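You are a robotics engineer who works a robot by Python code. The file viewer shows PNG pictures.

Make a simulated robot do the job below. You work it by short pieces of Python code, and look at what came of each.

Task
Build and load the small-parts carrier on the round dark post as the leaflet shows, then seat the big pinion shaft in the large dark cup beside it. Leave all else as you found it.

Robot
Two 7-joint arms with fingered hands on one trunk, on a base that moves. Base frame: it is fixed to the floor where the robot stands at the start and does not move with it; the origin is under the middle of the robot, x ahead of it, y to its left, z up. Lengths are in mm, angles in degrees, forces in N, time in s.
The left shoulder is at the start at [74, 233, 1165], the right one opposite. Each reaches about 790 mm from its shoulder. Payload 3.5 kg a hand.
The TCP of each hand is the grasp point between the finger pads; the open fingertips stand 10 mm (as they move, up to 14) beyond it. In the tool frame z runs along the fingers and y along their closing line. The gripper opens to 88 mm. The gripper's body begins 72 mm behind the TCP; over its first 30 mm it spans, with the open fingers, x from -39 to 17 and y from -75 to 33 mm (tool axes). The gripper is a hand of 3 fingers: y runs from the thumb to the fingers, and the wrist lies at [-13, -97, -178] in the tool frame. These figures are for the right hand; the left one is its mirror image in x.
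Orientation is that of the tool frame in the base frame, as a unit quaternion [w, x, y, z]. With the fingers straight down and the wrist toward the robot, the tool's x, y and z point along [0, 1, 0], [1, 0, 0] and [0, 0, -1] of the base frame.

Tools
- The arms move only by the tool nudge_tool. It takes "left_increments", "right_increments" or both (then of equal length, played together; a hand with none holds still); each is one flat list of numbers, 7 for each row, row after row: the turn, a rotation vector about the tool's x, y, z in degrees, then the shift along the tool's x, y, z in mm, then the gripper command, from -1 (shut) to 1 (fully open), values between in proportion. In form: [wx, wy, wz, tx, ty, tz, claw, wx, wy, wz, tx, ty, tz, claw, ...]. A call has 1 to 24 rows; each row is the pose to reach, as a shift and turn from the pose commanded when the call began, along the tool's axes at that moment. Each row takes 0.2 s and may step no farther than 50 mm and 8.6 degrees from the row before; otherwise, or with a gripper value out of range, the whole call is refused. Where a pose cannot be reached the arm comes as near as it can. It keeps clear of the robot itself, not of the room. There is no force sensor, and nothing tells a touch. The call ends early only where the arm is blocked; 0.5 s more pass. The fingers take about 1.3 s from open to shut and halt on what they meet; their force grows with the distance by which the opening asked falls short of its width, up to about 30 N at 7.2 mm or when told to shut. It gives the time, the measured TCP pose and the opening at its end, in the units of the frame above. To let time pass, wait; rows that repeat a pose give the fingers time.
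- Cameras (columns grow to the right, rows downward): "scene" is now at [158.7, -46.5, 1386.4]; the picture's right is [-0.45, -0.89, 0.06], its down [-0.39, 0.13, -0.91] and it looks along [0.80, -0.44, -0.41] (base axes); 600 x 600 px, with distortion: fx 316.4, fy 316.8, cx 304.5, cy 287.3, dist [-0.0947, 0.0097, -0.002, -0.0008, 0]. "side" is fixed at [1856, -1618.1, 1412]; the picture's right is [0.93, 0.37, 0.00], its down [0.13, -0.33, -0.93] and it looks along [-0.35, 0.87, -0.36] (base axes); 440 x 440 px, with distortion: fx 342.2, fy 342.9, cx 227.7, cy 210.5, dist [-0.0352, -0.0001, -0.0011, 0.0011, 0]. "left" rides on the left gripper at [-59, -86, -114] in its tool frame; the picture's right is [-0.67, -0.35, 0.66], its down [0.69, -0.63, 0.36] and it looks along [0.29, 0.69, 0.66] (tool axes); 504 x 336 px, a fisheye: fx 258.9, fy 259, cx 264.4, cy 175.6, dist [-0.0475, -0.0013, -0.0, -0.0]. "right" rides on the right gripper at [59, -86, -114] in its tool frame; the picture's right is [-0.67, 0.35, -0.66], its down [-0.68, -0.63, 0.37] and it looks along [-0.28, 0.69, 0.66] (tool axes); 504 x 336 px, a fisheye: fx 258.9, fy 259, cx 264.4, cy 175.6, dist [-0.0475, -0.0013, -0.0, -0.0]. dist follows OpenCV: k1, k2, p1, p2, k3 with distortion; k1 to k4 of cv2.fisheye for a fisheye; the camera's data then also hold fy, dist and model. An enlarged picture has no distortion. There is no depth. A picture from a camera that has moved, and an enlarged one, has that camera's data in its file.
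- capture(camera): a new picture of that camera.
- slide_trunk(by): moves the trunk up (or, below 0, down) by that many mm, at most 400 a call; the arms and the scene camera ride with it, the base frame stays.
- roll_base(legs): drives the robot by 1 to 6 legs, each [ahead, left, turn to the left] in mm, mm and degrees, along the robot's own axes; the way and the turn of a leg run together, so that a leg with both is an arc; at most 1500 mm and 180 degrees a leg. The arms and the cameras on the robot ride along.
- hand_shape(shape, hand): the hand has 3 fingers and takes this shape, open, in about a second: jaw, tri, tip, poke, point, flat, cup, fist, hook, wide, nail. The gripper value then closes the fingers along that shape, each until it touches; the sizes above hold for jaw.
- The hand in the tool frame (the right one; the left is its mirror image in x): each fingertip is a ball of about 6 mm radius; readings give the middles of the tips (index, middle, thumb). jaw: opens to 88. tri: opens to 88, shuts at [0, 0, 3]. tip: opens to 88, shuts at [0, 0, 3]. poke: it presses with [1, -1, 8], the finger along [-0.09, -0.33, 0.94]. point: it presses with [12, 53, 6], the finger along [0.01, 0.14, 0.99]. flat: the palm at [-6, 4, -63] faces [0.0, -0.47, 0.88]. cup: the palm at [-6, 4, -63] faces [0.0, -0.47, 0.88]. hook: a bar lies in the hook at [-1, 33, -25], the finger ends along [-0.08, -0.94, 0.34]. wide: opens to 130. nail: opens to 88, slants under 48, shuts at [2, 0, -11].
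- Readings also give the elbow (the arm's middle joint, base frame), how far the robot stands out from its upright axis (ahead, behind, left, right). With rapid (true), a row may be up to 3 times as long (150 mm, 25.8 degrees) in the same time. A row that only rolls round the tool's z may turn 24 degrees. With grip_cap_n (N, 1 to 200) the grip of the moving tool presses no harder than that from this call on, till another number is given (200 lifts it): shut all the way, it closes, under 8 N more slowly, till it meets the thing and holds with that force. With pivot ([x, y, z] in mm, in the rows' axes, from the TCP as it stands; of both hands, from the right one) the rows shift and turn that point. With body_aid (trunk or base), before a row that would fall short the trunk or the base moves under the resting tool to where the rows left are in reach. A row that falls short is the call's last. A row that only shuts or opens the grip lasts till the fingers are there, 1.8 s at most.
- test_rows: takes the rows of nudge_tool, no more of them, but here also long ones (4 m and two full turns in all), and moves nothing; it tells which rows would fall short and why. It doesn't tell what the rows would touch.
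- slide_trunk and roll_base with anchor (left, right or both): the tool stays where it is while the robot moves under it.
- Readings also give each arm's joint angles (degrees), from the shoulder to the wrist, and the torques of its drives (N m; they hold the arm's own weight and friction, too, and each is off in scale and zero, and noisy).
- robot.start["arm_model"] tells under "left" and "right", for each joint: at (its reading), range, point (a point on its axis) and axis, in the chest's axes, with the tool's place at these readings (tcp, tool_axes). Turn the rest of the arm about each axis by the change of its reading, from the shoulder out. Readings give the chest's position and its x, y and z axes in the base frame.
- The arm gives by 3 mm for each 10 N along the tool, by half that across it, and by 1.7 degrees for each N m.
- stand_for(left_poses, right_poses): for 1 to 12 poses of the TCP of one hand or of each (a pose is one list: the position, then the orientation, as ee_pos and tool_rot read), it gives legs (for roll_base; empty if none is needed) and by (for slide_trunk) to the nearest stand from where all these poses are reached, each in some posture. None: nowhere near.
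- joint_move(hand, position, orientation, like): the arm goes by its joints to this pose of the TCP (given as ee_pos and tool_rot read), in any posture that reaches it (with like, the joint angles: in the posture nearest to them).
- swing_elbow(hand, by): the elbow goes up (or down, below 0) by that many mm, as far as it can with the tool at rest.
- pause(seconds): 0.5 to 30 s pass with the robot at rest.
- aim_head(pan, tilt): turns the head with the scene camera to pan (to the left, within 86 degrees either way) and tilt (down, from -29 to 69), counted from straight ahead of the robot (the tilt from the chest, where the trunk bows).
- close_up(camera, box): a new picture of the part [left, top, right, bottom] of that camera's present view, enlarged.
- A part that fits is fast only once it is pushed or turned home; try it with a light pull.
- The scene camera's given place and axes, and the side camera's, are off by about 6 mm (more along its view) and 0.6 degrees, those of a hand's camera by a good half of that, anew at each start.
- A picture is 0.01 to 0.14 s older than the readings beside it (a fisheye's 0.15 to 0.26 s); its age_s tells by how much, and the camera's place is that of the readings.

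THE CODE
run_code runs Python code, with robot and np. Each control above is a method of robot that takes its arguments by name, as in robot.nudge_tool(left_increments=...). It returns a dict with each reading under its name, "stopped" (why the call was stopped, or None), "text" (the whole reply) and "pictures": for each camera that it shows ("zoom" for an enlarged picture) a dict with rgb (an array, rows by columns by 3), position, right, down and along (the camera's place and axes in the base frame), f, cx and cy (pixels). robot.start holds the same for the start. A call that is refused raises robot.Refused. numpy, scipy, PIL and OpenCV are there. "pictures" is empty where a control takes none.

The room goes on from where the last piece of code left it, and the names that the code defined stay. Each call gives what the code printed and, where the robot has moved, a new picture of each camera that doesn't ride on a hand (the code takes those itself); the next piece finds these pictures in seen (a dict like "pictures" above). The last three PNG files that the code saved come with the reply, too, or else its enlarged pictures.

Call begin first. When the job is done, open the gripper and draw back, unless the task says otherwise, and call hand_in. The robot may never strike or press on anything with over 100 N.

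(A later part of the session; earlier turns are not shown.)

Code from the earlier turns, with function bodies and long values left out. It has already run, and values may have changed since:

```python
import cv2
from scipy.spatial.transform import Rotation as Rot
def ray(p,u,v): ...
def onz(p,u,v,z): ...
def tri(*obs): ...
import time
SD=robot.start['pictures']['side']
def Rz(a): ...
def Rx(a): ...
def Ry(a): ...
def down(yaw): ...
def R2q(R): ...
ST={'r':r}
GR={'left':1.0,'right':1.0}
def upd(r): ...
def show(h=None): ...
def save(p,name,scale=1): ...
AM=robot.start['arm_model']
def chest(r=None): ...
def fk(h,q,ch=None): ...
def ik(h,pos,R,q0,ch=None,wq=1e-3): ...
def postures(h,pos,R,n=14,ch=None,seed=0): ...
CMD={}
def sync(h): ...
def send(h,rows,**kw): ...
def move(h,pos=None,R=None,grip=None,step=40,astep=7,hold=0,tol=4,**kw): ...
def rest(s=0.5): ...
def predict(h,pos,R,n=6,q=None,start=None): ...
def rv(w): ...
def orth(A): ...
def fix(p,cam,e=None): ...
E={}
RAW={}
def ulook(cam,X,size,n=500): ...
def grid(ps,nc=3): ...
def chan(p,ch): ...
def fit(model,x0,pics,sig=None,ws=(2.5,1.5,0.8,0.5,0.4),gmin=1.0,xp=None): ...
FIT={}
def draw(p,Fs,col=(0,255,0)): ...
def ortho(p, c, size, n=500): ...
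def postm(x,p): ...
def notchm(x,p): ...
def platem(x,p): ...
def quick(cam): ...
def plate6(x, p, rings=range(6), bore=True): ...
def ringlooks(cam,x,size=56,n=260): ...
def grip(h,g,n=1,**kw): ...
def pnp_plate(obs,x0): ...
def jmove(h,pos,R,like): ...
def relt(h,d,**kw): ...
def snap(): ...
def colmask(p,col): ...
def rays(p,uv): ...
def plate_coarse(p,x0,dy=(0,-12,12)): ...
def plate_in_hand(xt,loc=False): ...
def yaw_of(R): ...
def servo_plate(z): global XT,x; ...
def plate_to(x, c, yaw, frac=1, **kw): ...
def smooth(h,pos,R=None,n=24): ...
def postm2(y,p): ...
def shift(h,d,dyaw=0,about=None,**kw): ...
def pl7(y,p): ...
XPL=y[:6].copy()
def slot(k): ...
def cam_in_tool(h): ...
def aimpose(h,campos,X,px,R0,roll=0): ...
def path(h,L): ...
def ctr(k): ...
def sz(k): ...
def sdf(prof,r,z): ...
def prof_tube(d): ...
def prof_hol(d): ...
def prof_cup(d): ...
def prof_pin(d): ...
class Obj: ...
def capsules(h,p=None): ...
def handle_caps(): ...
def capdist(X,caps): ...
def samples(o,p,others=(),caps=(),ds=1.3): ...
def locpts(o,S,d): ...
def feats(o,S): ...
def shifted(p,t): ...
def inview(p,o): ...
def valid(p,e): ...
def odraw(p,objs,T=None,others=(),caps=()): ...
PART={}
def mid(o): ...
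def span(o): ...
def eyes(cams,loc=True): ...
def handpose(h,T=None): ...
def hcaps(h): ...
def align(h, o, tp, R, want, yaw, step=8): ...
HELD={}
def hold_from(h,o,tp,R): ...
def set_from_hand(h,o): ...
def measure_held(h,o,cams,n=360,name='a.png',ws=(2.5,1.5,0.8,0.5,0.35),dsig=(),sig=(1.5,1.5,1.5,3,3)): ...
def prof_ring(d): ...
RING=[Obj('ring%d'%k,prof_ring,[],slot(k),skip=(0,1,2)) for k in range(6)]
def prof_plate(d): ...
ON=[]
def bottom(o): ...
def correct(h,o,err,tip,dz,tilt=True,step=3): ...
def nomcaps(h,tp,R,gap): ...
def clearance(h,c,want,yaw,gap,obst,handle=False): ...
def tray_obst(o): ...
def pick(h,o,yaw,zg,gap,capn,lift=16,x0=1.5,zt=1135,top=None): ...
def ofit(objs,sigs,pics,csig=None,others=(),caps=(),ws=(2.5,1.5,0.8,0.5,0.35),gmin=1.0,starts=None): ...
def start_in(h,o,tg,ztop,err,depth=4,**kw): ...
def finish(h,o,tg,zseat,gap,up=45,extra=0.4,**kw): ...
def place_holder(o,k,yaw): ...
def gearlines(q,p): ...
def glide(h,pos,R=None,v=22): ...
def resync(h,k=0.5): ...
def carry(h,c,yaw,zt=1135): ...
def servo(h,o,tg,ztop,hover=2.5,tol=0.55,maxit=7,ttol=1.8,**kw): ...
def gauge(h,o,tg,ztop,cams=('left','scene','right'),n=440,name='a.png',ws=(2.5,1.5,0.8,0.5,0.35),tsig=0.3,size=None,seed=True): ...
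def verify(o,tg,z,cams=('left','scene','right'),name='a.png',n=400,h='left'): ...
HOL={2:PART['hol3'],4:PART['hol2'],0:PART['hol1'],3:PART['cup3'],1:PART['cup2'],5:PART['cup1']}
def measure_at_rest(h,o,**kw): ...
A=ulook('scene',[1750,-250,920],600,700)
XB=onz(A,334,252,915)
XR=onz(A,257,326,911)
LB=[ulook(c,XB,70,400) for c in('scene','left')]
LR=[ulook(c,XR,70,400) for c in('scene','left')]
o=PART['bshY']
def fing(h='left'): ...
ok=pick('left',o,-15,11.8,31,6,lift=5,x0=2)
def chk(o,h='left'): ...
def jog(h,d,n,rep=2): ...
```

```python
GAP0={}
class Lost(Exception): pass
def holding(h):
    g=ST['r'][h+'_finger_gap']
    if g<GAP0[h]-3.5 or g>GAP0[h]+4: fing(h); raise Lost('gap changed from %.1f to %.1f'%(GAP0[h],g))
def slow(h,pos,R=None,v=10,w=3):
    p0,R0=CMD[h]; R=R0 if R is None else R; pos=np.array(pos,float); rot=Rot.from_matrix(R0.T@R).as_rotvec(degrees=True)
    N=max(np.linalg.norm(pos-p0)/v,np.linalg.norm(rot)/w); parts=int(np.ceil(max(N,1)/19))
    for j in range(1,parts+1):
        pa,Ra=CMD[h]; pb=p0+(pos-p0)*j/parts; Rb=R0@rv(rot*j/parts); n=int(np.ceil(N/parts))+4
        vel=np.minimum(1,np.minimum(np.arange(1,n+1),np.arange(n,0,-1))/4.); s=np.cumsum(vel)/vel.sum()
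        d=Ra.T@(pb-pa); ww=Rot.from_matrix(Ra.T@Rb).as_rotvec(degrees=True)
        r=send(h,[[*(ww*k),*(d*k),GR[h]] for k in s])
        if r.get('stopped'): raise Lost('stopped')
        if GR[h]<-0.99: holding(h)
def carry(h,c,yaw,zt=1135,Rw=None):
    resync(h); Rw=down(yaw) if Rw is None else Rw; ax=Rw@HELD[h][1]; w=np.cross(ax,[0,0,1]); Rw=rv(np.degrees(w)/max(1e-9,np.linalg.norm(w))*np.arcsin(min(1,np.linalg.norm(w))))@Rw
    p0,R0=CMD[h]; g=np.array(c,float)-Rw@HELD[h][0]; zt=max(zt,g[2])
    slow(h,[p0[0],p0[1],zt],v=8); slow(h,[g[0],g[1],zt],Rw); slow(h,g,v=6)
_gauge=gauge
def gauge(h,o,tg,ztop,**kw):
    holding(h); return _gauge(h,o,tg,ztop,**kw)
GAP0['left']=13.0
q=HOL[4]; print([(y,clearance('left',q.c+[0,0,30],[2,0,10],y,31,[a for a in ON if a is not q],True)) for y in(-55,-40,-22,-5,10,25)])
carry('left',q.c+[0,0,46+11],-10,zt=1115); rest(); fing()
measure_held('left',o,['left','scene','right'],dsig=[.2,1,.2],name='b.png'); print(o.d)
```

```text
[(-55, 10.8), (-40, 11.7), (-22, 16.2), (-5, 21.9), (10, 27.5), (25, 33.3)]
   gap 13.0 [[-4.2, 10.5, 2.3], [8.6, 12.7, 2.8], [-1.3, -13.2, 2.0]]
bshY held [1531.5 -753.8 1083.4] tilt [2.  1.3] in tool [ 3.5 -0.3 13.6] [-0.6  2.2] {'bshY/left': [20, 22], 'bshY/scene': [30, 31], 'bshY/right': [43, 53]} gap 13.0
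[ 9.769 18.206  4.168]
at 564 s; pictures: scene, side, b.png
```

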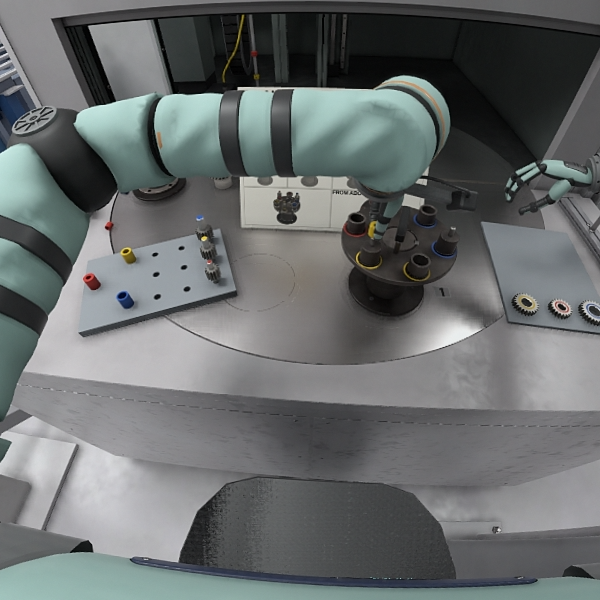

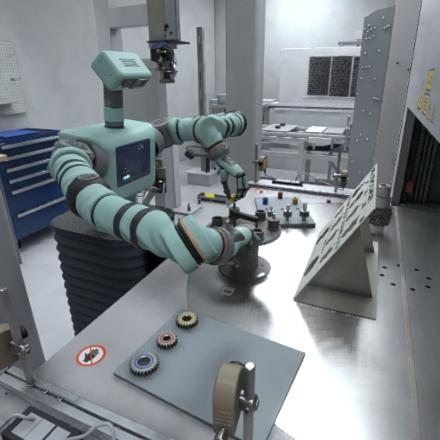

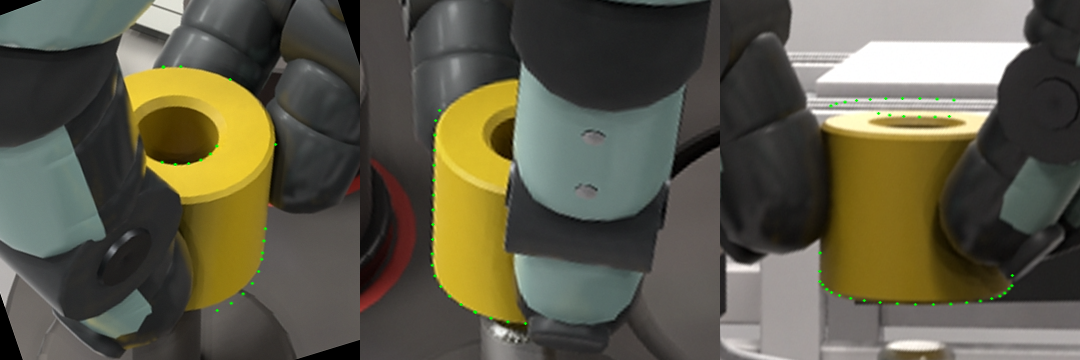

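```python
def chan(p,ch):
    key='_'+ch
    if key not in p:
        im=cv2.GaussianBlur(np.ascontiguousarray(p['rgb']).astype(np.float32),(0,0),1.0); r_,g,b=im[...,0],im[...,1],im[...,2]
        if ch=='rgb': v=np.sqrt(im)*12
        elif ch=='gray': v=np.sqrt(im.mean(2,keepdims=True))*12
        elif ch=='sat': v=im.max(2,keepdims=True)-im.min(2,keepdims=True)
        else:
            c={'Y':np.minimum(r_,g*1.15)-b,'B':b-np.maximum(r_,g),'R':r_-np.maximum(g,b)}[ch]
            v=(np.clip(c,0,None)/(im.max(2)+60)*160)[...,None]
        p[key]=v
    return p[key]
def prof_tube(d):
    R,H,b=d; return np.array([(b+.9,0),(R-.6,0),(R,.6),(R,H-.6),(R-.6,H),(b+.9,H),(b,H-.9),(b,.9)]),[(b+.9,H+.01,'rgb',0)]
def feats(o,S):
    R=o.R(); Lp=locpts(o,S,o.d); P=Lp@R.T+o.c; O=np.c_[np.cos(S[:,3]),np.sin(S[:,3]),0*S[:,3]]
    T=np.where(S[:,4:5]>0,[[0,0,1.]],np.cross([0,0,1.],O)); dec=o.fn(o.d)[1]; out=[]; grp=S[:,5].astype(int)
    if o.name[:3] in('bsh','slv'): grp=np.where((grp<0)&(np.hypot(Lp[:,0],Lp[:,1])>o.d[0]-0.7),-2,grp)
    for k in np.unique(grp):
        m=grp==k; F=dict(P=P[m],O=O[m]@R.T,T=T[m]@R.T,idx=np.nonzero(m)[0])
        if k>=0: F.update(ch=dec[k][2],pol=dec[k][3])
        if k==-2: F.update(ch=o.name[3],pol=-1)
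        out.append(F)
    return out
def shifted(p,t):
    for ch in('rgb','sat','gray','Y','B','R'): chan(p,ch)
    valid(p,np.zeros((1,2))); q=dict(p); q['position']=p['position']+t; return q
_samples=samples
def samples(o,p,others=(),caps=(),ds=1.3):
    return _samples(o,p,others,caps,ds*(0.6 if o.name[:3] in('bsh','slv') else 1))
def hcaps(h): return [(A,B,r-1.2) for A,B,r in capsules(h,fix(RAW[h],h,E[h]))]
for k in PART:
    if k[:3] in('bsh','slv'): PART[k].fn=prof_tube
o.d[:]=[9.7,17,4.2]; HELD['left']=(np.array([3,-0.3,12.5]),np.array([0,0,-1.]))
measure_held('left',o,['left','scene','right'],dsig=[.2,1,.2],name='b.png'); print(o.d)
```

```text
bshY held [1531.7 -753.7 1083.6] tilt [1.8 0.6] in tool [ 3.7  0.2 12.9] [-0.5  1.4] {'bshY/left': [90, 94], 'bshY/scene': [54, 54], 'bshY/right': [127, 129]} gap 13.0
[ 9.804 17.073  4.018]
at 564 s; pictures: b.png
```

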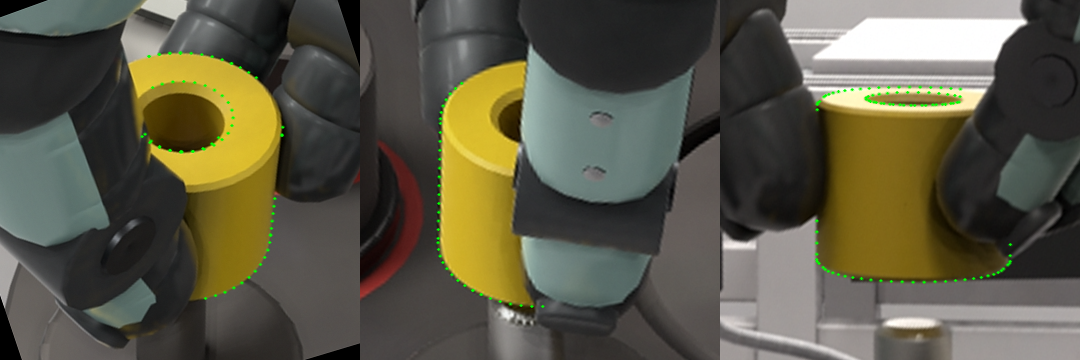

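```python
for k in('bshB','bshY','bshR'): PART[k].d[1:]=[17,4.1]
o.d[0]=9.78; ztop=XPL[2]+46; tg=[q,RING[4]]
err=servo('left',o,tg,ztop,hover=2.2)
if err is not None:
    e=start_in('left',o,tg,ztop,err,depth=5)
    if e is not None: finish('left',o,tg,XPL[2]+30,31,up=35,extra=-0.3,name='b.png')
```

```text
bshY tip err [ 0.29 -0.84  5.89] tilt [1.5 0.6] in tool [ 3.5  0.1 12.5] tg [-0.3  0.1] bshYL 87/105 bshYS 49/51 bshYR 112/129 hol2L 90/123 hol2S 90/162 hol2R 69/91 ring4L 78/90 ring4S 81/93 ring4R 13/26
bshY tip err [-0.11  0.48  2.31] tilt [-0.5  0.1] in tool [ 3.6 -0.1 12.2] tg [-0.3  0.1] bshYL 90/120 bshYS 46/46 bshYR 97/127 hol2L 90/118 hol2S 88/146 hol2R 64/91 ring4L 76/90 ring4S 82/93 ring4R 13/27
bshY tip err [-0.01  0.01 -4.75] tilt [0.5 0. ] in tool [ 3.7 -0.1 12.1] tg [-0.4  0. ] bshYL 94/120 bshYS 44/44 bshYR 97/125 hol2L 86/108 hol2S 94/133 hol2R 54/72 ring4L 72/89 ring4S 73/93 ring4R 16/26
entered
SEAT bshY off [ 0.   -0.09  0.1 ] tilt [ 0.1 -0.2] bshYL 124/138 bshYS 143/158 bshYR 152/182 hol2L 67/121 hol2S 73/141 hol2R 49/55 ring4L 87/91 ring4S 81/92 ring4R 16/26
at 573 s; pictures: scene, side, a.png, b.png
```

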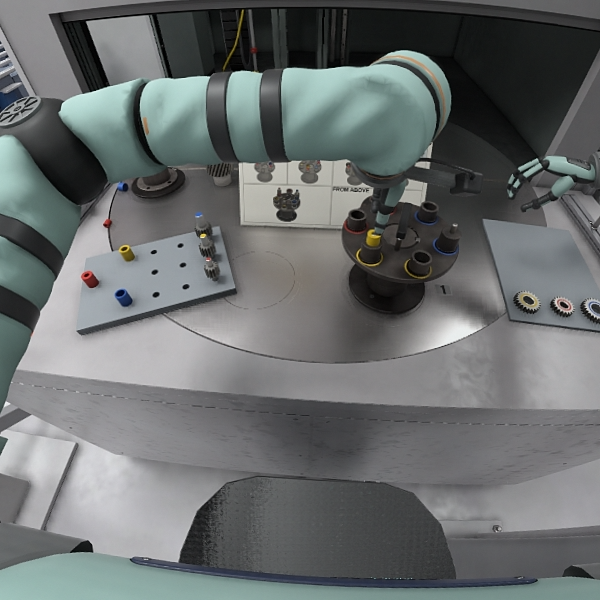

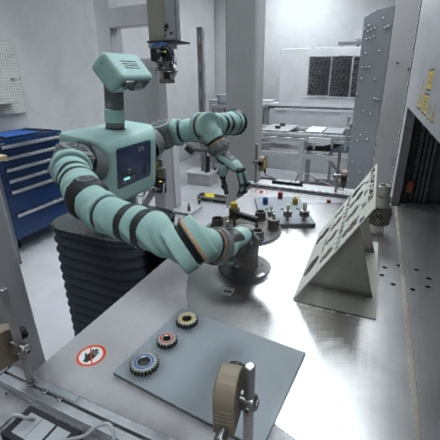

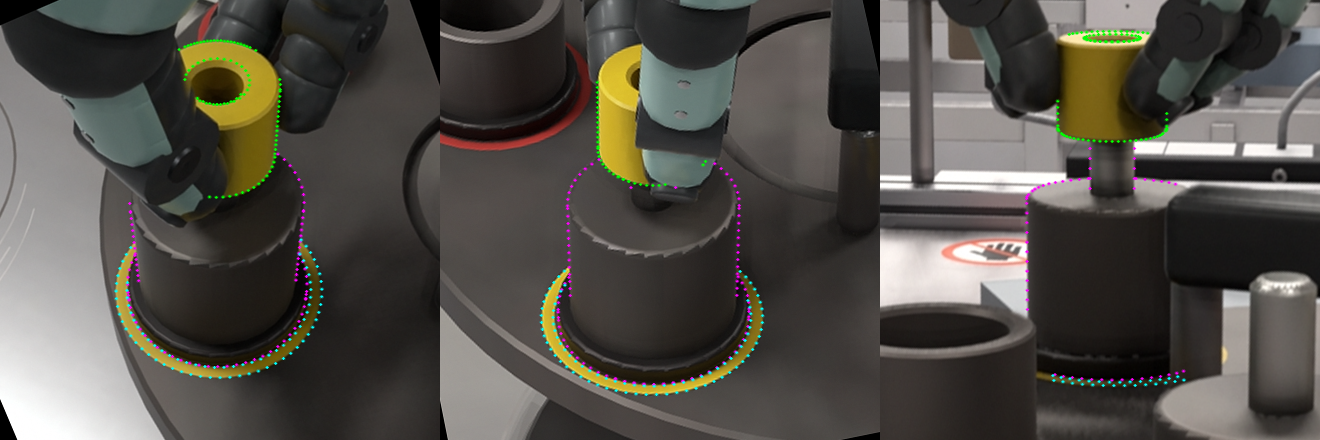

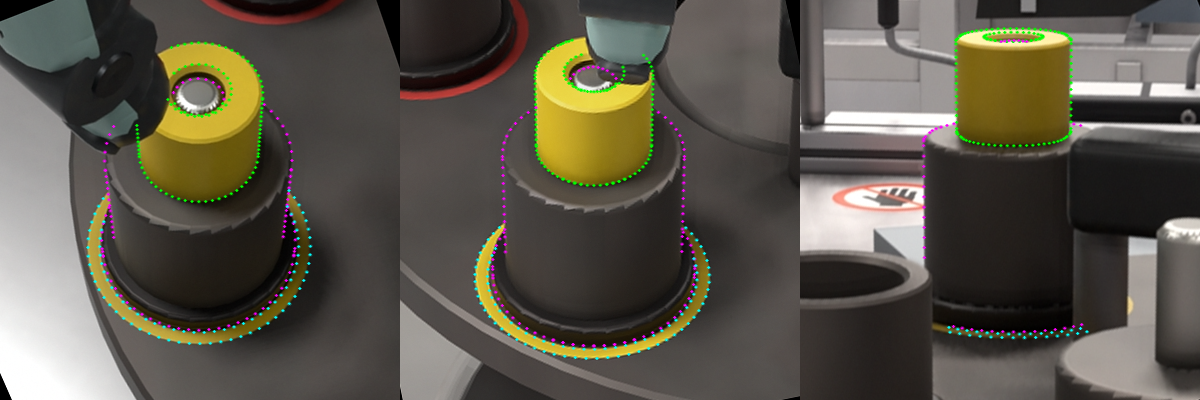

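```python
def ax2t(ax):
    ax=np.array(ax,float)/np.linalg.norm(ax); w=np.cross([0,0,1],ax); s=np.linalg.norm(w)
    return np.degrees(w[:2]/max(s,1e-9)*np.arctan2(s,ax[2]))
def set_from_hand(h,o):
    tp,R=handpose(h); o.c=tp+R@HELD[h][0]; o.t=ax2t(R@HELD[h][1])
def lying(o,cen,head):
    ax=np.array([np.cos(np.radians(head)),np.sin(np.radians(head)),0]); o.t=ax2t(ax); o.c=np.array(cen,float)-ax*o.d[1]/2
def axhead(o): ax=o.R()[:,2]; return np.degrees(np.arctan2(ax[1],ax[0])),np.degrees(np.arcsin(ax[2]))
for k,ps,cen,head in [('bshB',LB,[1894,-124,915],253),('bshR',LR,[1743,-150,911],174)]:
    o=PART[k]; lying(o,cen,head); T=ofit([o],[[3,3,1.5,15,15]],ps,dict(left=0.7),ws=(4,2.5,1.2,0.7,0.4)); print(k,mid(o),axhead(o),FIT['st']); o.T=T
move('left',CMD['left'][0]+[0,0,50]); move('left',[1660,-330,1150],down(40)); rest(); eyes(['left','scene'])
Xs=np.array([1760,-40,1020.]); SA=[ulook(c,Xs,300,500) for c in('scene','left')]
Xc=np.array([1930,-320,980.]); SB=[ulook(c,Xc,380,500) for c in('scene','left')]
save(grid(SA+SB,2),'a.png')
save(grid([odraw(p,[PART[k]],PART[k].T) for k,ps in[('bshB',LB),('bshR',LR)] for p in ps],4),'b.png')
```

```text
bshB [1897.9   -121.14   911.868] (np.float64(-101.160937148835), np.float64(-0.20095814560610112)) {'bshB/scene': [179, 195], 'bshB/left': [144, 194]}
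bshR [1746.457 -146.948  906.802] (np.float64(-179.49770398566685), np.float64(-0.17282296858504947)) {'bshR/scene': [156, 169], 'bshR/left': [138, 155]}
at 577 s; pictures: scene, side, a.png, b.png
```

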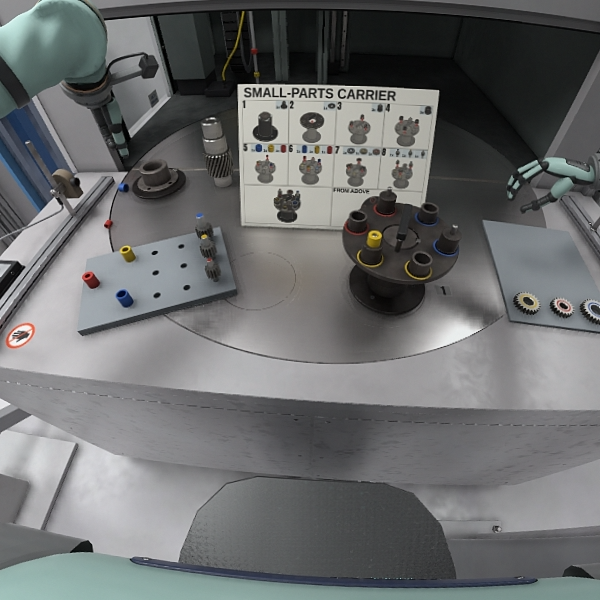

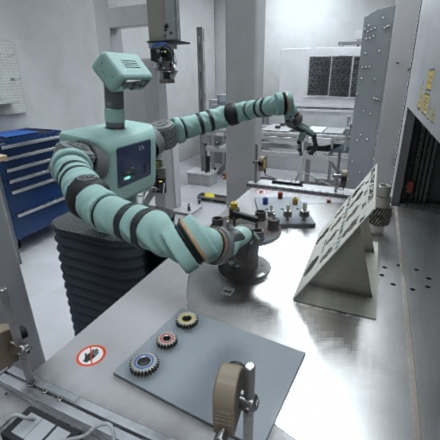

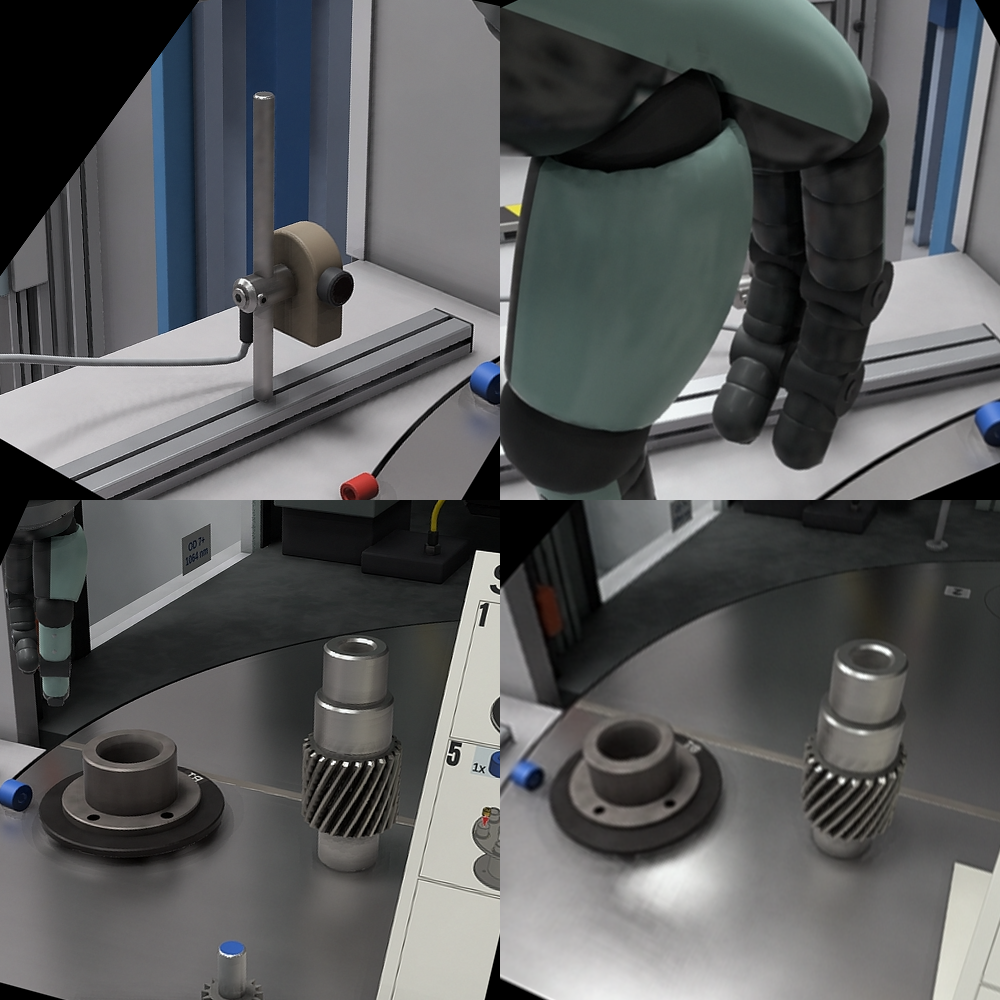

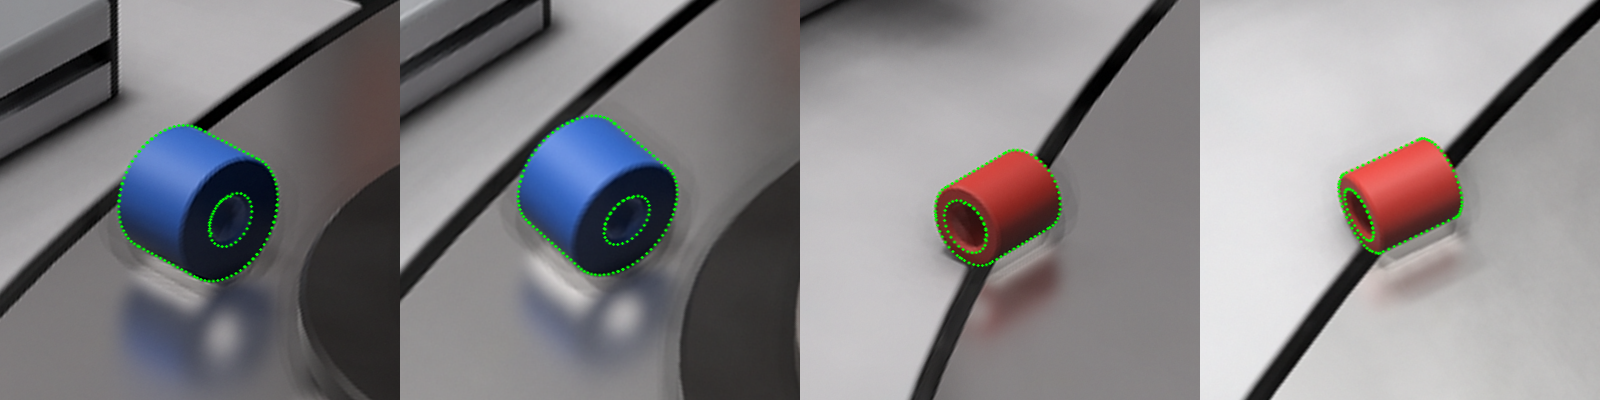

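```python
pb=onz(SA[0],263,399,922); print('post foot',pb)
def onx(p,u,v,x): o_,d=ray(p,u,v); return o_+d*(x-o_[0])/d[0]
print('post top',onx(SA[0],263,96,pb[0]),'lens',onx(SA[0],340,288,pb[0]+35),'head top',onx(SA[0],305,222,pb[0]+35),'head low',onx(SA[0],320,346,pb[0]+22))
print('rail near edge',onz(SA[0],472,352,900),onz(SA[0],170,485,900),'frame',onz(SA[0],365,259,900),onz(SB[0],40,248,900))
print('cup top',tri((SB[0],129,247),(SB[1],131,240)),'shaft top',tri((SB[0],356,148),(SB[1],371,156)),'flange',onz(SB[0],42,315,910),onz(SB[0],130,353,910))
BB=mid(PART['bshB']); BR=mid(PART['bshR'])
def leanR(yaw,th,pitch=0): return down(yaw)@Rx(pitch)@Ry(th)
for th in(45,-45):
    R=leanR(-11,th); print(th,'wrist',BB+R@[13,-97,-178],'cam',BB+R@[-59,-86,-114])
for nm,poses in [('blue45',[[*BB,*R2q(leanR(-11,-45))]]),('blue45b',[[*BB,*R2q(leanR(-11,45))]]),('blue0',[[*BB,*R2q(down(-11))]]),('red',[[*BR,*R2q(down(90))]]),('red-',[[*BR,*R2q(down(-90))]]),('shaft',[[1935,-417,1050,*R2q(down(0))],[1945,-228,1120,*R2q(down(0))]])]:
    print(nm,robot.stand_for(left_poses=[[float(a) for a in p] for p in poses])['text'].replace('\n',' '))
```

```text
post foot [1761.795  -49.931  922.   ]
post top [1761.795  -48.998 1118.072] lens [1796.795  -80.156  996.953] head top [1796.795  -49.515 1030.806] head low [1783.795  -76.956  961.157]
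rail near edge [1941.73   -69.501  900.   ] [1677.173  -60.028  900.   ] frame [2005.616   91.727  900.   ] [2001.681  -75.414  900.   ]
cup top (array([1923.475, -217.712,  964.377]), [0.4, 0.4]) shaft top (array([1946.829, -396.054, 1069.646]), [0.3, 0.3]) flange [1881.744 -158.226  910.   ] [1859.93  -252.068  910.   ]
45 wrist [1780.42  -217.161 1046.926] cam [1790.138 -224.813  950.759]
-45 wrist [1828.452   29.944 1028.541] cam [1820.901  -66.555 1034.198]
blue45 legs: [[75.0, 750.0, 0.0], [0.0, 0.0, -90.0]] by: -100.0
blue45b legs: [[0.0, 225.0, 0.0], [0.0, 0.0, -15.0]] by: -200.0
blue0 legs: [[75.0, 600.0, 0.0], [0.0, 0.0, -90.0]] by: 0.0
red legs: [[0.0, 225.0, 0.0], [0.0, 0.0, -15.0]] by: -200.0
red- legs: [[0.0, 375.0, 0.0], [0.0, 0.0, -15.0]] by: -200.0
shaft legs: [[75.0, 600.0, 0.0], [0.0, 0.0, -90.0]] by: 0.0
at 577 s; pictures: scene, side
```

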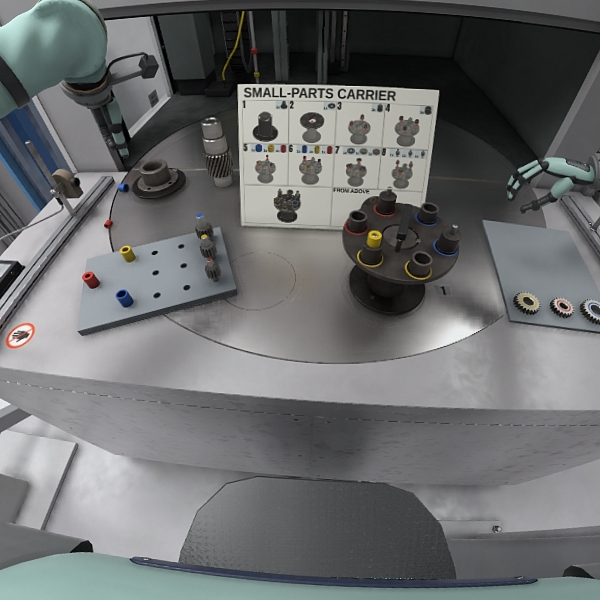

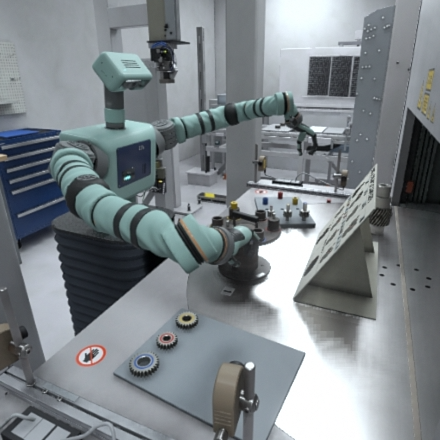

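```python
Sx=fix(RAW['scene'],'scene',E['scene'])
g=cv2.cvtColor(np.ascontiguousarray(Sx['rgb']),cv2.COLOR_RGB2GRAY).astype(float)
for u in(20,100,200,300,400,500,590):
    col=g[355:425,u-2:u+3].mean(1); k=np.argmin(np.diff(col)); print(u,355+k+.5,np.round(onz(Sx,u,355+k+.5,900)))
print(predict('right',[1600,-950,1220],down(40)))
move('right',CMD['right'][0]+[0,0,120],step=25); move('right',[1600,-930,1250],down(35),step=25)
move('left',[1560,-480,1250],down(0)); show()
```

```text
20 369.5 [1358. -148.  900.]
100 394.5 [1330. -324.  900.]
200 390.5 [1352. -490.  900.]
300 399.5 [1347. -651.  900.]
400 405.5 [1344. -806.  900.]
500 408.5 [1342. -966.  900.]
590 409.5 [ 1338. -1124.   900.]
{'clear': 36, 'endclear': 43, 'err': np.float64(0.1), 'q': array([104.,  78., -74.,  84., -89.,  81., 148.]), 'elbow': array([ 1286., -1140.,  1313.])}
left [1559.2 -480.8 1248.6] yaw 0.2 z [0.004, -0.001, -1.0] gap 29.9 elbow [1310.6, -249.8, 1316.0] q [103.8, 71.9, -58.7, 103.8, 119.4, -110.6, 92.0]
right [1600.9 -930.2 1250.2] yaw 35.2 z [0.005, 0.002, -1.0] gap 20.4 elbow [1287.6, -1132.4, 1330.7] q [111.3, 76.8, -77.6, 84.9, -91.9, 83.0, 155.9]
base [1050.7, -682.0, -0.3] out [596.0, 245.0, 503.0, 516.0] chest [1056.1, -682.7, 1189.4] t 583.6
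at 584 s; pictures: scene, side
```

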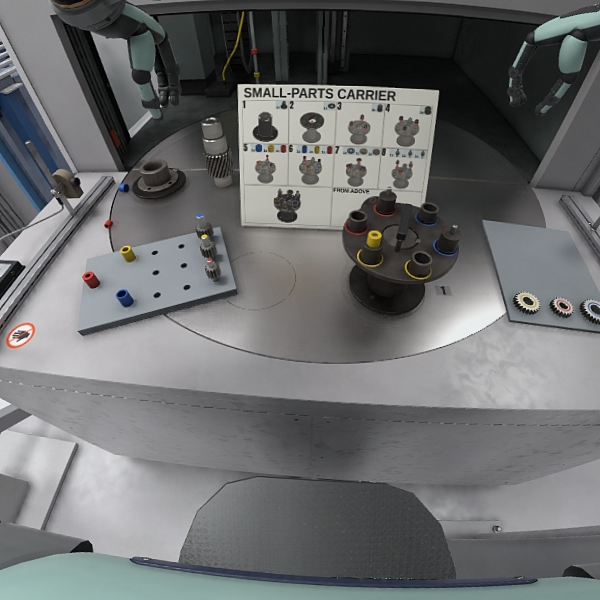

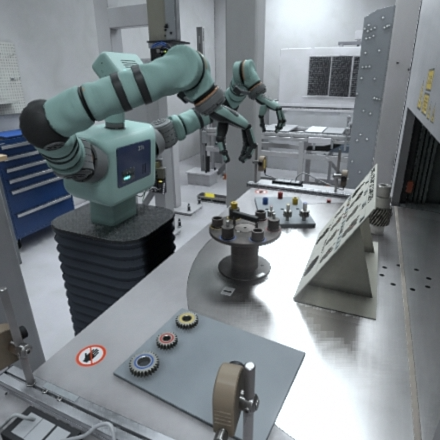

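```python
upd(robot.roll_base(legs=[[0,170,0],[-230,160,0]])); show()
if not ST['r'].get('stopped'):
    upd(robot.roll_base(legs=[[0,0,-90.9]])); upd(robot.aim_head(pan=80,tilt=45)); rest(); show()
```

```text
left [1327.6 -151.4 1251.2] yaw -0.2 z [0.006, -0.0, -1.0] gap 29.9 elbow [1081.0, 82.4, 1318.5] q [103.7, 71.8, -58.6, 103.6, 119.5, -110.7, 91.5]
right [1368.6 -601.5 1251.4] yaw 35.2 z [0.002, 0.004, -1.0] gap 20.4 elbow [1059.4, -801.4, 1333.5] q [111.3, 76.7, -77.7, 84.6, -91.8, 83.3, 155.7]
base [821.3, -356.2, -0.2] out [595.0, 252.0, 504.0, 515.0] chest [825.0, -354.6, 1189.6] t 587.2
left [ 997.7 -871.3 1250.1] yaw -93.3 z [0.002, -0.004, -1.0] gap 29.9 elbow [1244.4, -636.0, 1315.4] q [103.8, 71.8, -58.6, 103.7, 119.6, -110.7, 91.5]
right [ 547.3 -886.3 1250.6] yaw -58.0 z [0.005, -0.003, -1.0] gap 20.4 elbow [364.9, -567.3, 1331.6] q [111.3, 76.8, -77.6, 84.7, -91.8, 83.3, 155.7]
base [824.5, -355.9, -93.2] out [596.0, 246.0, 503.0, 516.0] chest [822.9, -358.4, 1189.4] t 593.8
at 594 s; pictures: scene, side
```

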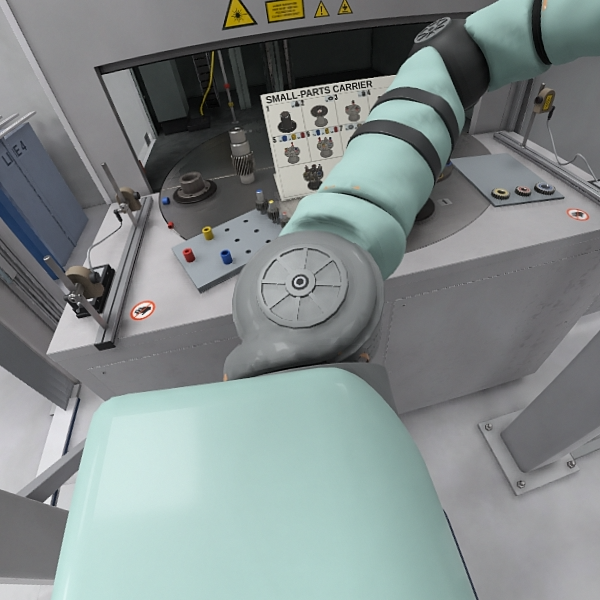

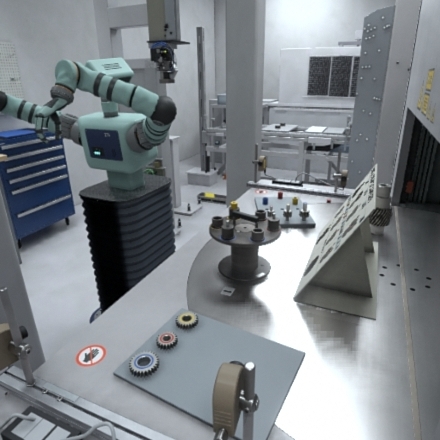

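```python
crop=SD['rgb'][230:310,25:135]; save(crop,'a.png',7)
for n,(u,v,z) in dict(wFR=(75,298,0),wFL=(112,274,0),wRR=(41,290,0)).items(): print(n,np.round(onz(SD,u,v,z)))
def chest_at(x,y,hd,ch=None):
    c,A=ch or chest(); bx,by,bh=ST['r']['robot x, y, heading']; Rr=Rz(hd-bh)
    return np.array([x,y,0])+Rr@(c-[bx,by,0]),Rr@A
for by in(-230,-130):
  ch=chest_at(1075,by,-91,None); print('stand',by,ch[0])
  for nm,pos,R in [('blue',BB,leanR(-11,35)),('stand',[1800,-350,912],leanR(0,-55)),('red',BR,leanR(90.5,18)),('shaft',[1947,-396,1050],down(-10))]:
    print(nm)
    for o_ in postures('left',pos,R,n=8,ch=ch)[:5]: print('  %.0f'%o_[0],np.round(o_[1]),np.round(o_[2]))
```

```text
wFR [ 128. -164.    0.]
wFL [159. 192.   0.]
wRR [-176. -186.    0.]
stand -230 [1073.497 -232.56  1189.4  ]
blue
  36 [  7.  40. 111.  78.   1. -77. -22.] [1528. -280.  972.]
  27 [ 16.  44. 120.  77.  -8. -72. -34.] [1540. -321.  990.]
  16 [ 27.  52. 131.  77. 127.  64.  96.] [1556. -361. 1025.]
  14 [ 29.  53. 133.  77. -21. -61. -53.] [1560. -368. 1035.]
  0 [170. 111.  84.  69.  19. -11. 147.] [1602. -279. 1268.]
stand
  37 [   8.  110. -110.   96.  -36.  -81.  -66.] [1607. -282. 1261.]
  35 [-31. 110. -71.  96. -34. -80. -67.] [1607. -277. 1262.]
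  32 [  13.   23.  115.   95.   75. -104.   38.] [1452. -308.  919.]
  21 [ -45.   28.   56.   95. -108.   33. -148.] [1456.  -52. 1027.]
  14 [127. 113. 133.  88. -39. -78. -67.] [1603. -274. 1262.]
red
  32 [ -8. 115. -88.  79. -49.  66. -94.] [1598. -289. 1289.]
  16 [ 42.  56. 131.  78. -73. -97.  74.] [1560. -415. 1071.]
  1 [  10.  116. -105.   79.  163.  -67.  124.] [1598. -283. 1290.]
  0 [  7.  40. 102.  79.  49. 164. 157.] [1528. -289.  973.]
shaft
  52 [  31.   67.   90.   54.   12. -100.   19.] [1592. -371. 1110.]
  34 [ 68.  72. 113.  54. -43. -76. -12.] [1577. -436. 1197.]
  30 [ 76.  74. 117.  54. -54. -70. -16.] [1575. -437. 1219.]
  8 [ -56.   89.   49.   52. -115.   65. -164.] [1609. -216. 1233.]
  0 [  29.  120.  -89.   54.  -46.   38. -172.] [1591. -283. 1308.]
stand -130 [1073.497 -132.56  1189.4  ]
blue
  52 [ 10.  37.  95.  80.  -2. -84.  -3.] [1517. -204.  964.]
  41 [ 22.  39. 106.  80. 123.  75. 119.] [1519. -260.  980.]
  38 [ 25.  40. 109.  80. -17. -73. -22.] [1521. -272.  986.]
  35 [ 30.  42. 112.  80. -22. -69. -28.] [1523. -290.  998.]
  32 [  21.  115. -105.   80. -125.   28.  -99.] [1600. -185. 1284.]
stand
  35 [  2. 112. -86.  98. -34. -62. -84.] [1603. -191. 1273.]
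  35 [-21. 112. -63.  97. -33. -62. -83.] [1603. -193. 1273.]
  34 [  29.   23.  113.   97.   57. -100.   32.] [1442. -298.  939.]
  28 [ -36.   36.   49.   97. -136.   33. -119.] [1496.    2. 1015.]
  6 [  58.   45.  141.   96.   32. -111.   -1.] [1504. -392. 1074.]
red
  32 [ 18. 115. -92.  78. -71.  83. -82.] [1599. -190. 1287.]
  25 [  53.   50.  122.   77.  -73. -105.   87.] [1530. -366. 1078.]
  5 [  4. 115. -80.  78. 159. -82. 145.] [1598. -195. 1288.]
  3 [142. 105. 137.  72. 161. -79. 140.] [1596. -215. 1290.]
  0 [ -66.   86.   28.   75. -119.  116.  -84.] [1603.  -86. 1230.]
shaft
  38 [ 45.  68.  79.  40.  -1. -89.  25.] [1584. -312. 1145.]
  38 [ 70.  69. 107.  40. -50. -72.   6.] [1569. -350. 1195.]
  38 [ 71.  69. 109.  40. -53. -71.   5.] [1568. -351. 1200.]
  37 [ 26.  74.  56.  39.  34. -93.  40.] [1601. -263. 1139.]
  17 [ 41.  69.  74.  40. 133.  91. 155.] [1588. -302. 1140.]
at 594 s; pictures: a.png
```

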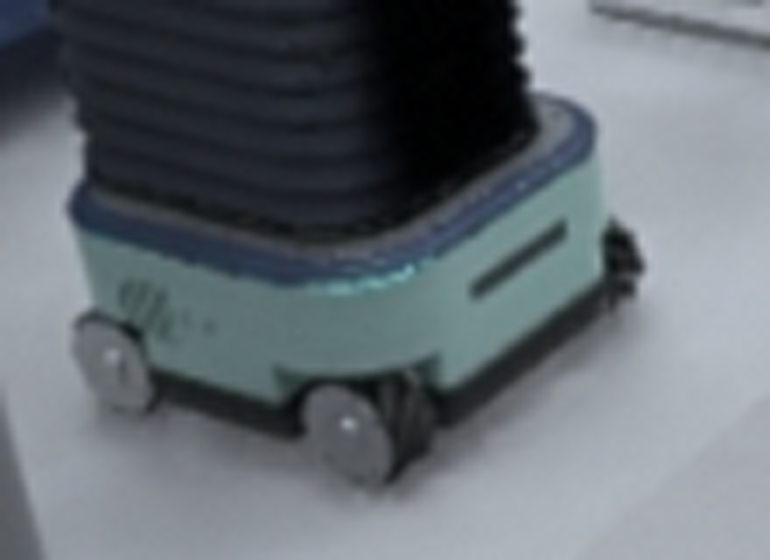

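```python
def chest_model(x,y,hd,z):
    cx=np.interp(z,[1117,1147,1189,1219,1351],[28,17,5,-5,-26]); pt=np.interp(z,[1117,1147,1189,1219,1351],[10.3,8.2,5.6,4.15,0.3])
    return np.array([x,y,z])+Rz(hd)@[cx,0,0],Rz(hd)@Ry(pt)
SPOT=np.array([1800,-350,912.])
SEQ=[('hov',[1790,-230,1080],down(-11)),('b0',BB+[0,-40,70],leanR(-11,35)),('blue',BB,leanR(-11,35)),('up',[1810,-200,950],leanR(-11,35)),('mid',SPOT+[0,0,30],leanR(-5,0)),('stand',SPOT,leanR(0,-55)),('hov',[1790,-260,1050],down(0)),('r0',[1750,-200,1000],leanR(90,12)),('red',BR,leanR(90.5,12)),('mid',SPOT+[0,0,30],leanR(0,0)),('stand',SPOT,leanR(0,-62)),('pick',SPOT,down(-10)),('high',[1700,-450,1130],down(-30)),('s2',slot(2)+[0,0,55],down(-50)),('s0',slot(0)+[0,0,55],down(-50))]
def runseq(ch,q,SEQ,verbose=False):
    rg=np.array(AM['left']['range']); st=None; worst=0; mz=9999; mm=999
    for nm,pos,R in SEQ:
        pos=np.array(pos,float); st=st or (pos,R); w=Rot.from_matrix(st[1].T@R).as_rotvec(); em=0
        for k in range(1,6):
            q,e=ik('left',st[0]+(pos-st[0])*k/5,st[1]@Rot.from_rotvec(w*k/5).as_matrix(),q,ch,wq=0.05); em=max(em,e)
        el=fk('left',q,ch)[2][3]; m=np.min(np.minimum(q-rg[:,0],rg[:,1]-q)); worst=max(worst,em); mz=min(mz,el[2]); mm=min(mm,m); st=(pos,R)
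        if verbose: print('  ',nm,np.round(q),np.round(el),'err %.1f'%em)
    return round(worst,1),round(mz),round(mm)
t0=time.time(); RES=[]
for bx,by,hd,z in [(1075,-230,-91,1320),(1075,-130,-91,1320),(1045,-280,-70,1270)]:
    ch=chest_model(bx,by,hd,z)
    P=[o_ for o_ in postures('left',SEQ[0][1],SEQ[0][2],n=10,ch=ch) if o_[0]>15 and o_[2][2]>1170][:4]
    for o_ in P:
        r_=runseq(ch,o_[1],SEQ); RES.append((r_,(bx,by,hd,z),o_[1])); print((bx,by,hd,z),np.round(o_[1]),np.round(o_[2]),r_)
print(time.time()-t0)
```

```text
(1075, -230, -91, 1320) [ 63.  60. 129. 107. -16. -93. -54.] [1553. -446. 1287.] (np.float64(0.0), 1050, 0)
(1075, -230, -91, 1320) [ 65.  61. 130. 106. -18. -91. -57.] [1555. -446. 1298.] (np.float64(0.0), 1050, 0)
(1075, -130, -91, 1320) [ 57.  39. 116. 108.  -9. -97. -28.] [1485. -388. 1215.] (np.float64(65.2), 1070, 3)
(1075, -130, -91, 1320) [ 62.  41. 119. 108. -14. -92. -35.] [1489. -396. 1239.] (np.float64(65.2), 1074, 0)
(1045, -280, -70, 1270) [  70.   39.  107.  101.  -12. -102.  -34.] [1517. -419. 1214.] (np.float64(12.3), 1053, 3)
(1045, -280, -70, 1270) [ 84.  44. 114. 101. -28. -87. -51.] [1522. -425. 1285.] (np.float64(12.3), 1059, 0)
22.56317901611328
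at 594 s; pictures: none, as the robot has not moved
```

```python
ch=chest_model(1075,-230,-91,1320); runseq(ch,RES[0][2],SEQ,True)
print('from the present posture')
q=np.array(ST['r']['left_joint angles']); p0,R0,_=fk('left',q,ch); print(np.round(p0))
runseq(ch,q,[('now',p0,R0),('a',[1450,-620,1300],down(-60)),('b',[1650,-450,1200],down(-30))]+SEQ,True)
```

```text
hov [ 63.  60. 129. 107. -16. -93. -54.] [1553. -446. 1287.] err 0.0
   b0 [ 30.  45. 130.  73. -29. -49. -48.] [1535. -373. 1148.] err 0.0
   blue [ 18.  43. 135.  59. -26. -40. -47.] [1533. -319. 1120.] err 0.0
   up [ 39.  29. 129.  94. -21. -50. -54.] [1459. -431. 1118.] err 0.0
   mid [ 57.  38. 137.  92. -16. -62. -43.] [1478. -486. 1200.] err 0.0
   stand [  27.   35.  147.   73.   50. -100.   -6.] [1491. -365. 1100.] err 0.0
   hov [  31.   31.  113.  109.   11. -107.    0.] [1479. -398. 1109.] err 0.0
   r0 [  37.   40.  117.   81.  -53. -109.   90.] [1512. -411. 1150.] err 0.0
   red [ 25.  37. 126.  70. -48. -99.  93.] [1509. -357. 1111.] err 0.0
   mid [ 21.  17.  97.  94.   7. -84.  18.] [1423. -358. 1057.] err 0.0
   stand [ 13.  22. 125.  69.  73. -88.   5.] [1449. -302. 1053.] err 0.0
   pick [ 17.  16.  97.  89.  15. -80.   7.] [1423. -338. 1050.] err 0.0
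   high [  48.   19.   90.  122.   20. -133.    4.] [1408. -485. 1141.] err 0.0
   s2 [ 54.  23.  58.  62.   2. -89.  18.] [1407. -515. 1183.] err 0.0
   s0 [ 64.  22.  48.  40. -10. -78.  33.] [1383. -544. 1230.] err 0.0
from the present posture
[1271. -705. 1421.]
   now [ 104.   72.  -59.  104.  120. -111.   92.] [1508. -461. 1466.] err 0.0
   a [  89.  106.  -66.  127.  113. -103.  106.] [1593. -310. 1437.] err 0.0
   b [ 84. 146. -95. 132.  88. -75.  94.] [1549. -109. 1429.] err 0.0
   hov [  47.  142. -125.  107.   17.  -11.  137.] [1538. -149. 1492.] err 17.1
   b0 [  33.  102. -133.   73.   49.  -20.  121.] [1614. -276. 1362.] err 0.1
   blue [  11.   88. -122.   60.   34.  -16.  143.] [1616. -267. 1285.] err 0.0
   up [  30.  106. -119.   95.   46.  -46.  134.] [1612. -270. 1377.] err 0.0
   mid [  33.  107. -111.   93.   27.  -28.  162.] [1611. -272. 1385.] err 0.0
   stand [-43.  37.  30.  73. -31.  10. 149.] [1493.  -66. 1149.] err 0.5
   hov [-66.  50.  51. 107.  64. -76.  91.] [1523.  -21. 1279.] err 0.3
   r0 [ -66.   84.   19.   77.  127. -104.  172.] [1603. -150. 1350.] err 2.7
   red [-50.  72.   4.  68. 112. -98. 166.] [1592. -126. 1274.] err 0.0
   mid [-53.  78.  10.  91.  53. -55. 119.] [1602. -143. 1306.] err 0.0
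   stand [-43.  40.  22.  68.  17.  20. 105.] [1505.  -72. 1157.] err 0.0
   pick [-49.  75.   5.  87.  45. -45. 109.] [1597. -138. 1283.] err 0.0
   high [-66.  73.  56. 119.  77. -79.  90.] [1588. -107. 1339.] err 0.0
   s2 [-66. 147.  18.  72. 111. -21.  69.] [1508. -431. 1448.] err 54.7
   s0 [-66. 147.  33.  77.  95. -33.  89.] [1503. -435. 1452.] err 114.2
at 594 s; pictures: none, as the robot has not moved
```

```python
upd(robot.slide_trunk(by=130)); rest(); sync('left'); sync('right'); show()
bx,by,bh=ST['r']['robot x, y, heading']
def tostand(P,R,st=(1075,-230,-91)):
    Rr=Rz(bh-st[2]); return np.array([bx,by,0])+Rr@(np.array(P,float)-[st[0],st[1],0]),Rr@R
P,R=tostand([1720,-420,1260],down(-20))
q,e=ik('left',P,R,np.array([70,60,110,100,-16,-110,-40.]),wq=0.01); print(P,q,e)
q0=np.array(ST['r']['left_joint angles'])
for s in np.linspace(0,1,9):
    pp,Rr,pts=fk('left',q0+(q-q0)*s); print(np.round(pp),np.round(pts[5]),np.round(pts[3]))
```

```text
left [ 997.  -871.1 1378.9] yaw -93.3 z [0.002, -0.006, -1.0] gap 29.9 elbow [1234.8, -614.2, 1466.7] q [103.6, 69.2, -67.6, 98.2, 116.5, -102.0, 84.9]
right [ 546.4 -886.4 1380.1] yaw -58.0 z [0.002, -0.008, -1.0] gap 20.4 elbow [376.1, -562.5, 1442.8] q [97.8, 69.3, -65.1, 77.5, -100.7, 89.1, 151.8]
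base [824.5, -355.9, -93.2] out [596.0, 246.0, 492.0, 497.0] chest [824.3, -331.9, 1319.8] t 596.5
[1461.731 -570.52  1260.   ] [  83.583   34.606   87.601  116.938  -28.922 -111.663  -22.969] 0.00128220822462404
[ 998. -868. 1380.] [1016. -771. 1557.] [1237. -612. 1463.]
[ 973. -876. 1495.] [1000. -715. 1616.] [1223. -624. 1460.]
[ 986. -852. 1619.] [1016. -656. 1663.] [1212. -635. 1454.]
[1056. -802. 1722.] [1061. -602. 1690.] [1204. -645. 1444.]
[1177. -742. 1768.] [1128. -559. 1694.] [1196. -654. 1431.]
[1321. -687. 1732.] [1205. -532. 1669.] [1190. -663. 1414.]
[1441. -644. 1612.] [1280. -520. 1616.] [1182. -672. 1392.]
[1494. -609. 1439.] [1341. -518. 1537.] [1173. -680. 1368.]
[1462. -571. 1260.] [1377. -522. 1438.] [1162. -686. 1340.]
at 596 s; pictures: scene, side
```

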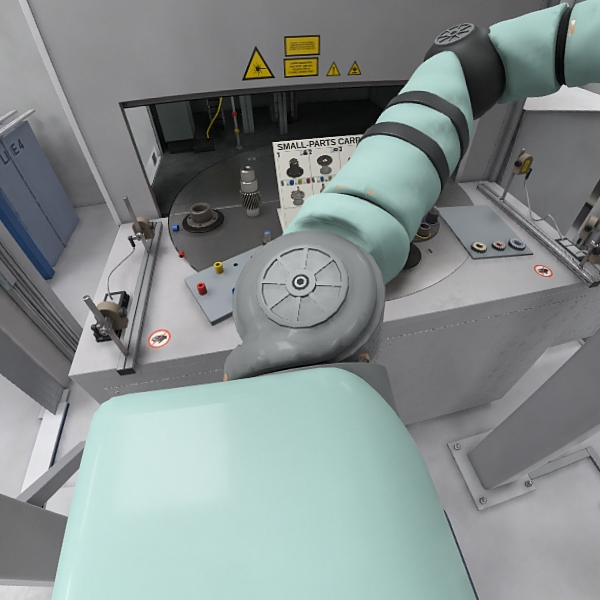

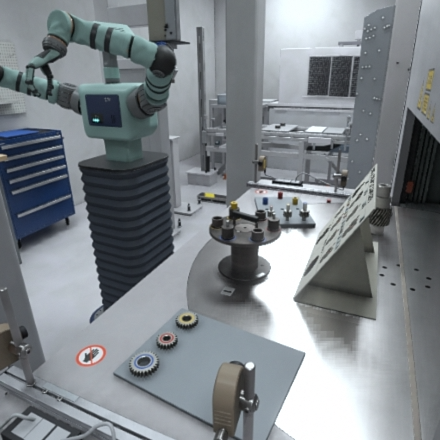

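```python
try:
    for s in(0.35,0.7):
        qq=q0+(q-q0)*s; pp,Rr,_=fk('left',qq); jmove('left',pp,orth(Rr),qq)
    jmove('left',P,R,q)
except robot.Refused as e: print('refused',e)
show('left')
```

```text
left [1463.4 -570.8 1260.6] yaw -22.3 z [-0.002, -0.001, -1.0] gap 29.9 elbow [1160.8, -684.8, 1348.3] q [84.4, 35.0, 88.0, 116.9, -29.5, -111.1, -24.0]
base [824.5, -355.9, -93.2] out [596.0, 246.0, 704.0, 495.0] chest [825.5, -330.8, 1320.8] t 604.8
at 605 s; pictures: scene, side
```

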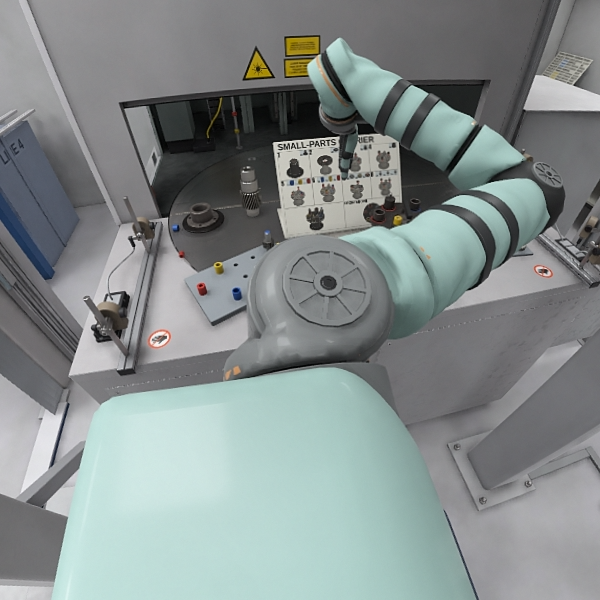

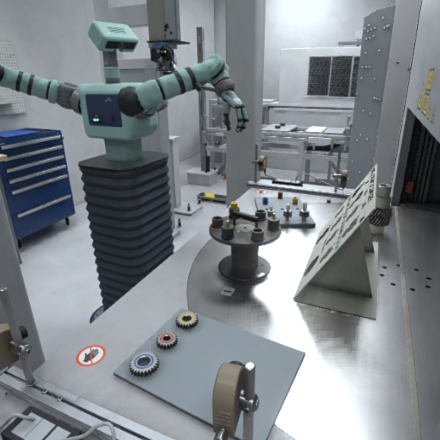

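```python
def goto(x,y,hd):
    bx,by,bh=ST['r']['robot x, y, heading']; d=Rz(-bh)@[x-bx,y-by,0]; dh=hd-bh
    legs=([[0,0,float(dh)]] if abs(dh)>0.7 else []); d=Rz(-(hd if legs else bh))@[x-bx,y-by,0]
    upd(robot.roll_base(legs=legs+[[float(d[0]),float(d[1]),0]])); print('base',ST['r']['robot x, y, heading'])
goto(1000,-230,-91); goto(1072,-230,-91); rest(); sync('left'); sync('right'); show()
eyes(['scene']); print(E['scene'])
```

```text
base [1001.8, -234.2, -91.3]
base [1071.0, -229.4, -91.6]
left [1715.5 -421.9 1261.1] yaw -20.5 z [-0.002, -0.001, -1.0] gap 29.9 elbow [1422.2, -546.3, 1346.0] q [84.4, 35.0, 88.1, 117.0, -29.4, -111.1, -24.1]
right [ 811.4 -765.8 1380. ] yaw -56.0 z [0.005, -0.003, -1.0] gap 20.4 elbow [635.0, -453.4, 1445.1] q [97.8, 69.2, -65.1, 77.2, -100.6, 89.3, 151.6]
base [1074.2, -226.5, -91.3] out [596.0, 246.0, 703.0, 498.0] chest [1071.2, -202.3, 1321.1] t 609.6
[-1.682  1.227  1.267 -0.012  0.008 -0.009]
at 610 s; pictures: scene, side, 2361_zoom.png, 2362_zoom.png, 2363_zoom.png
```

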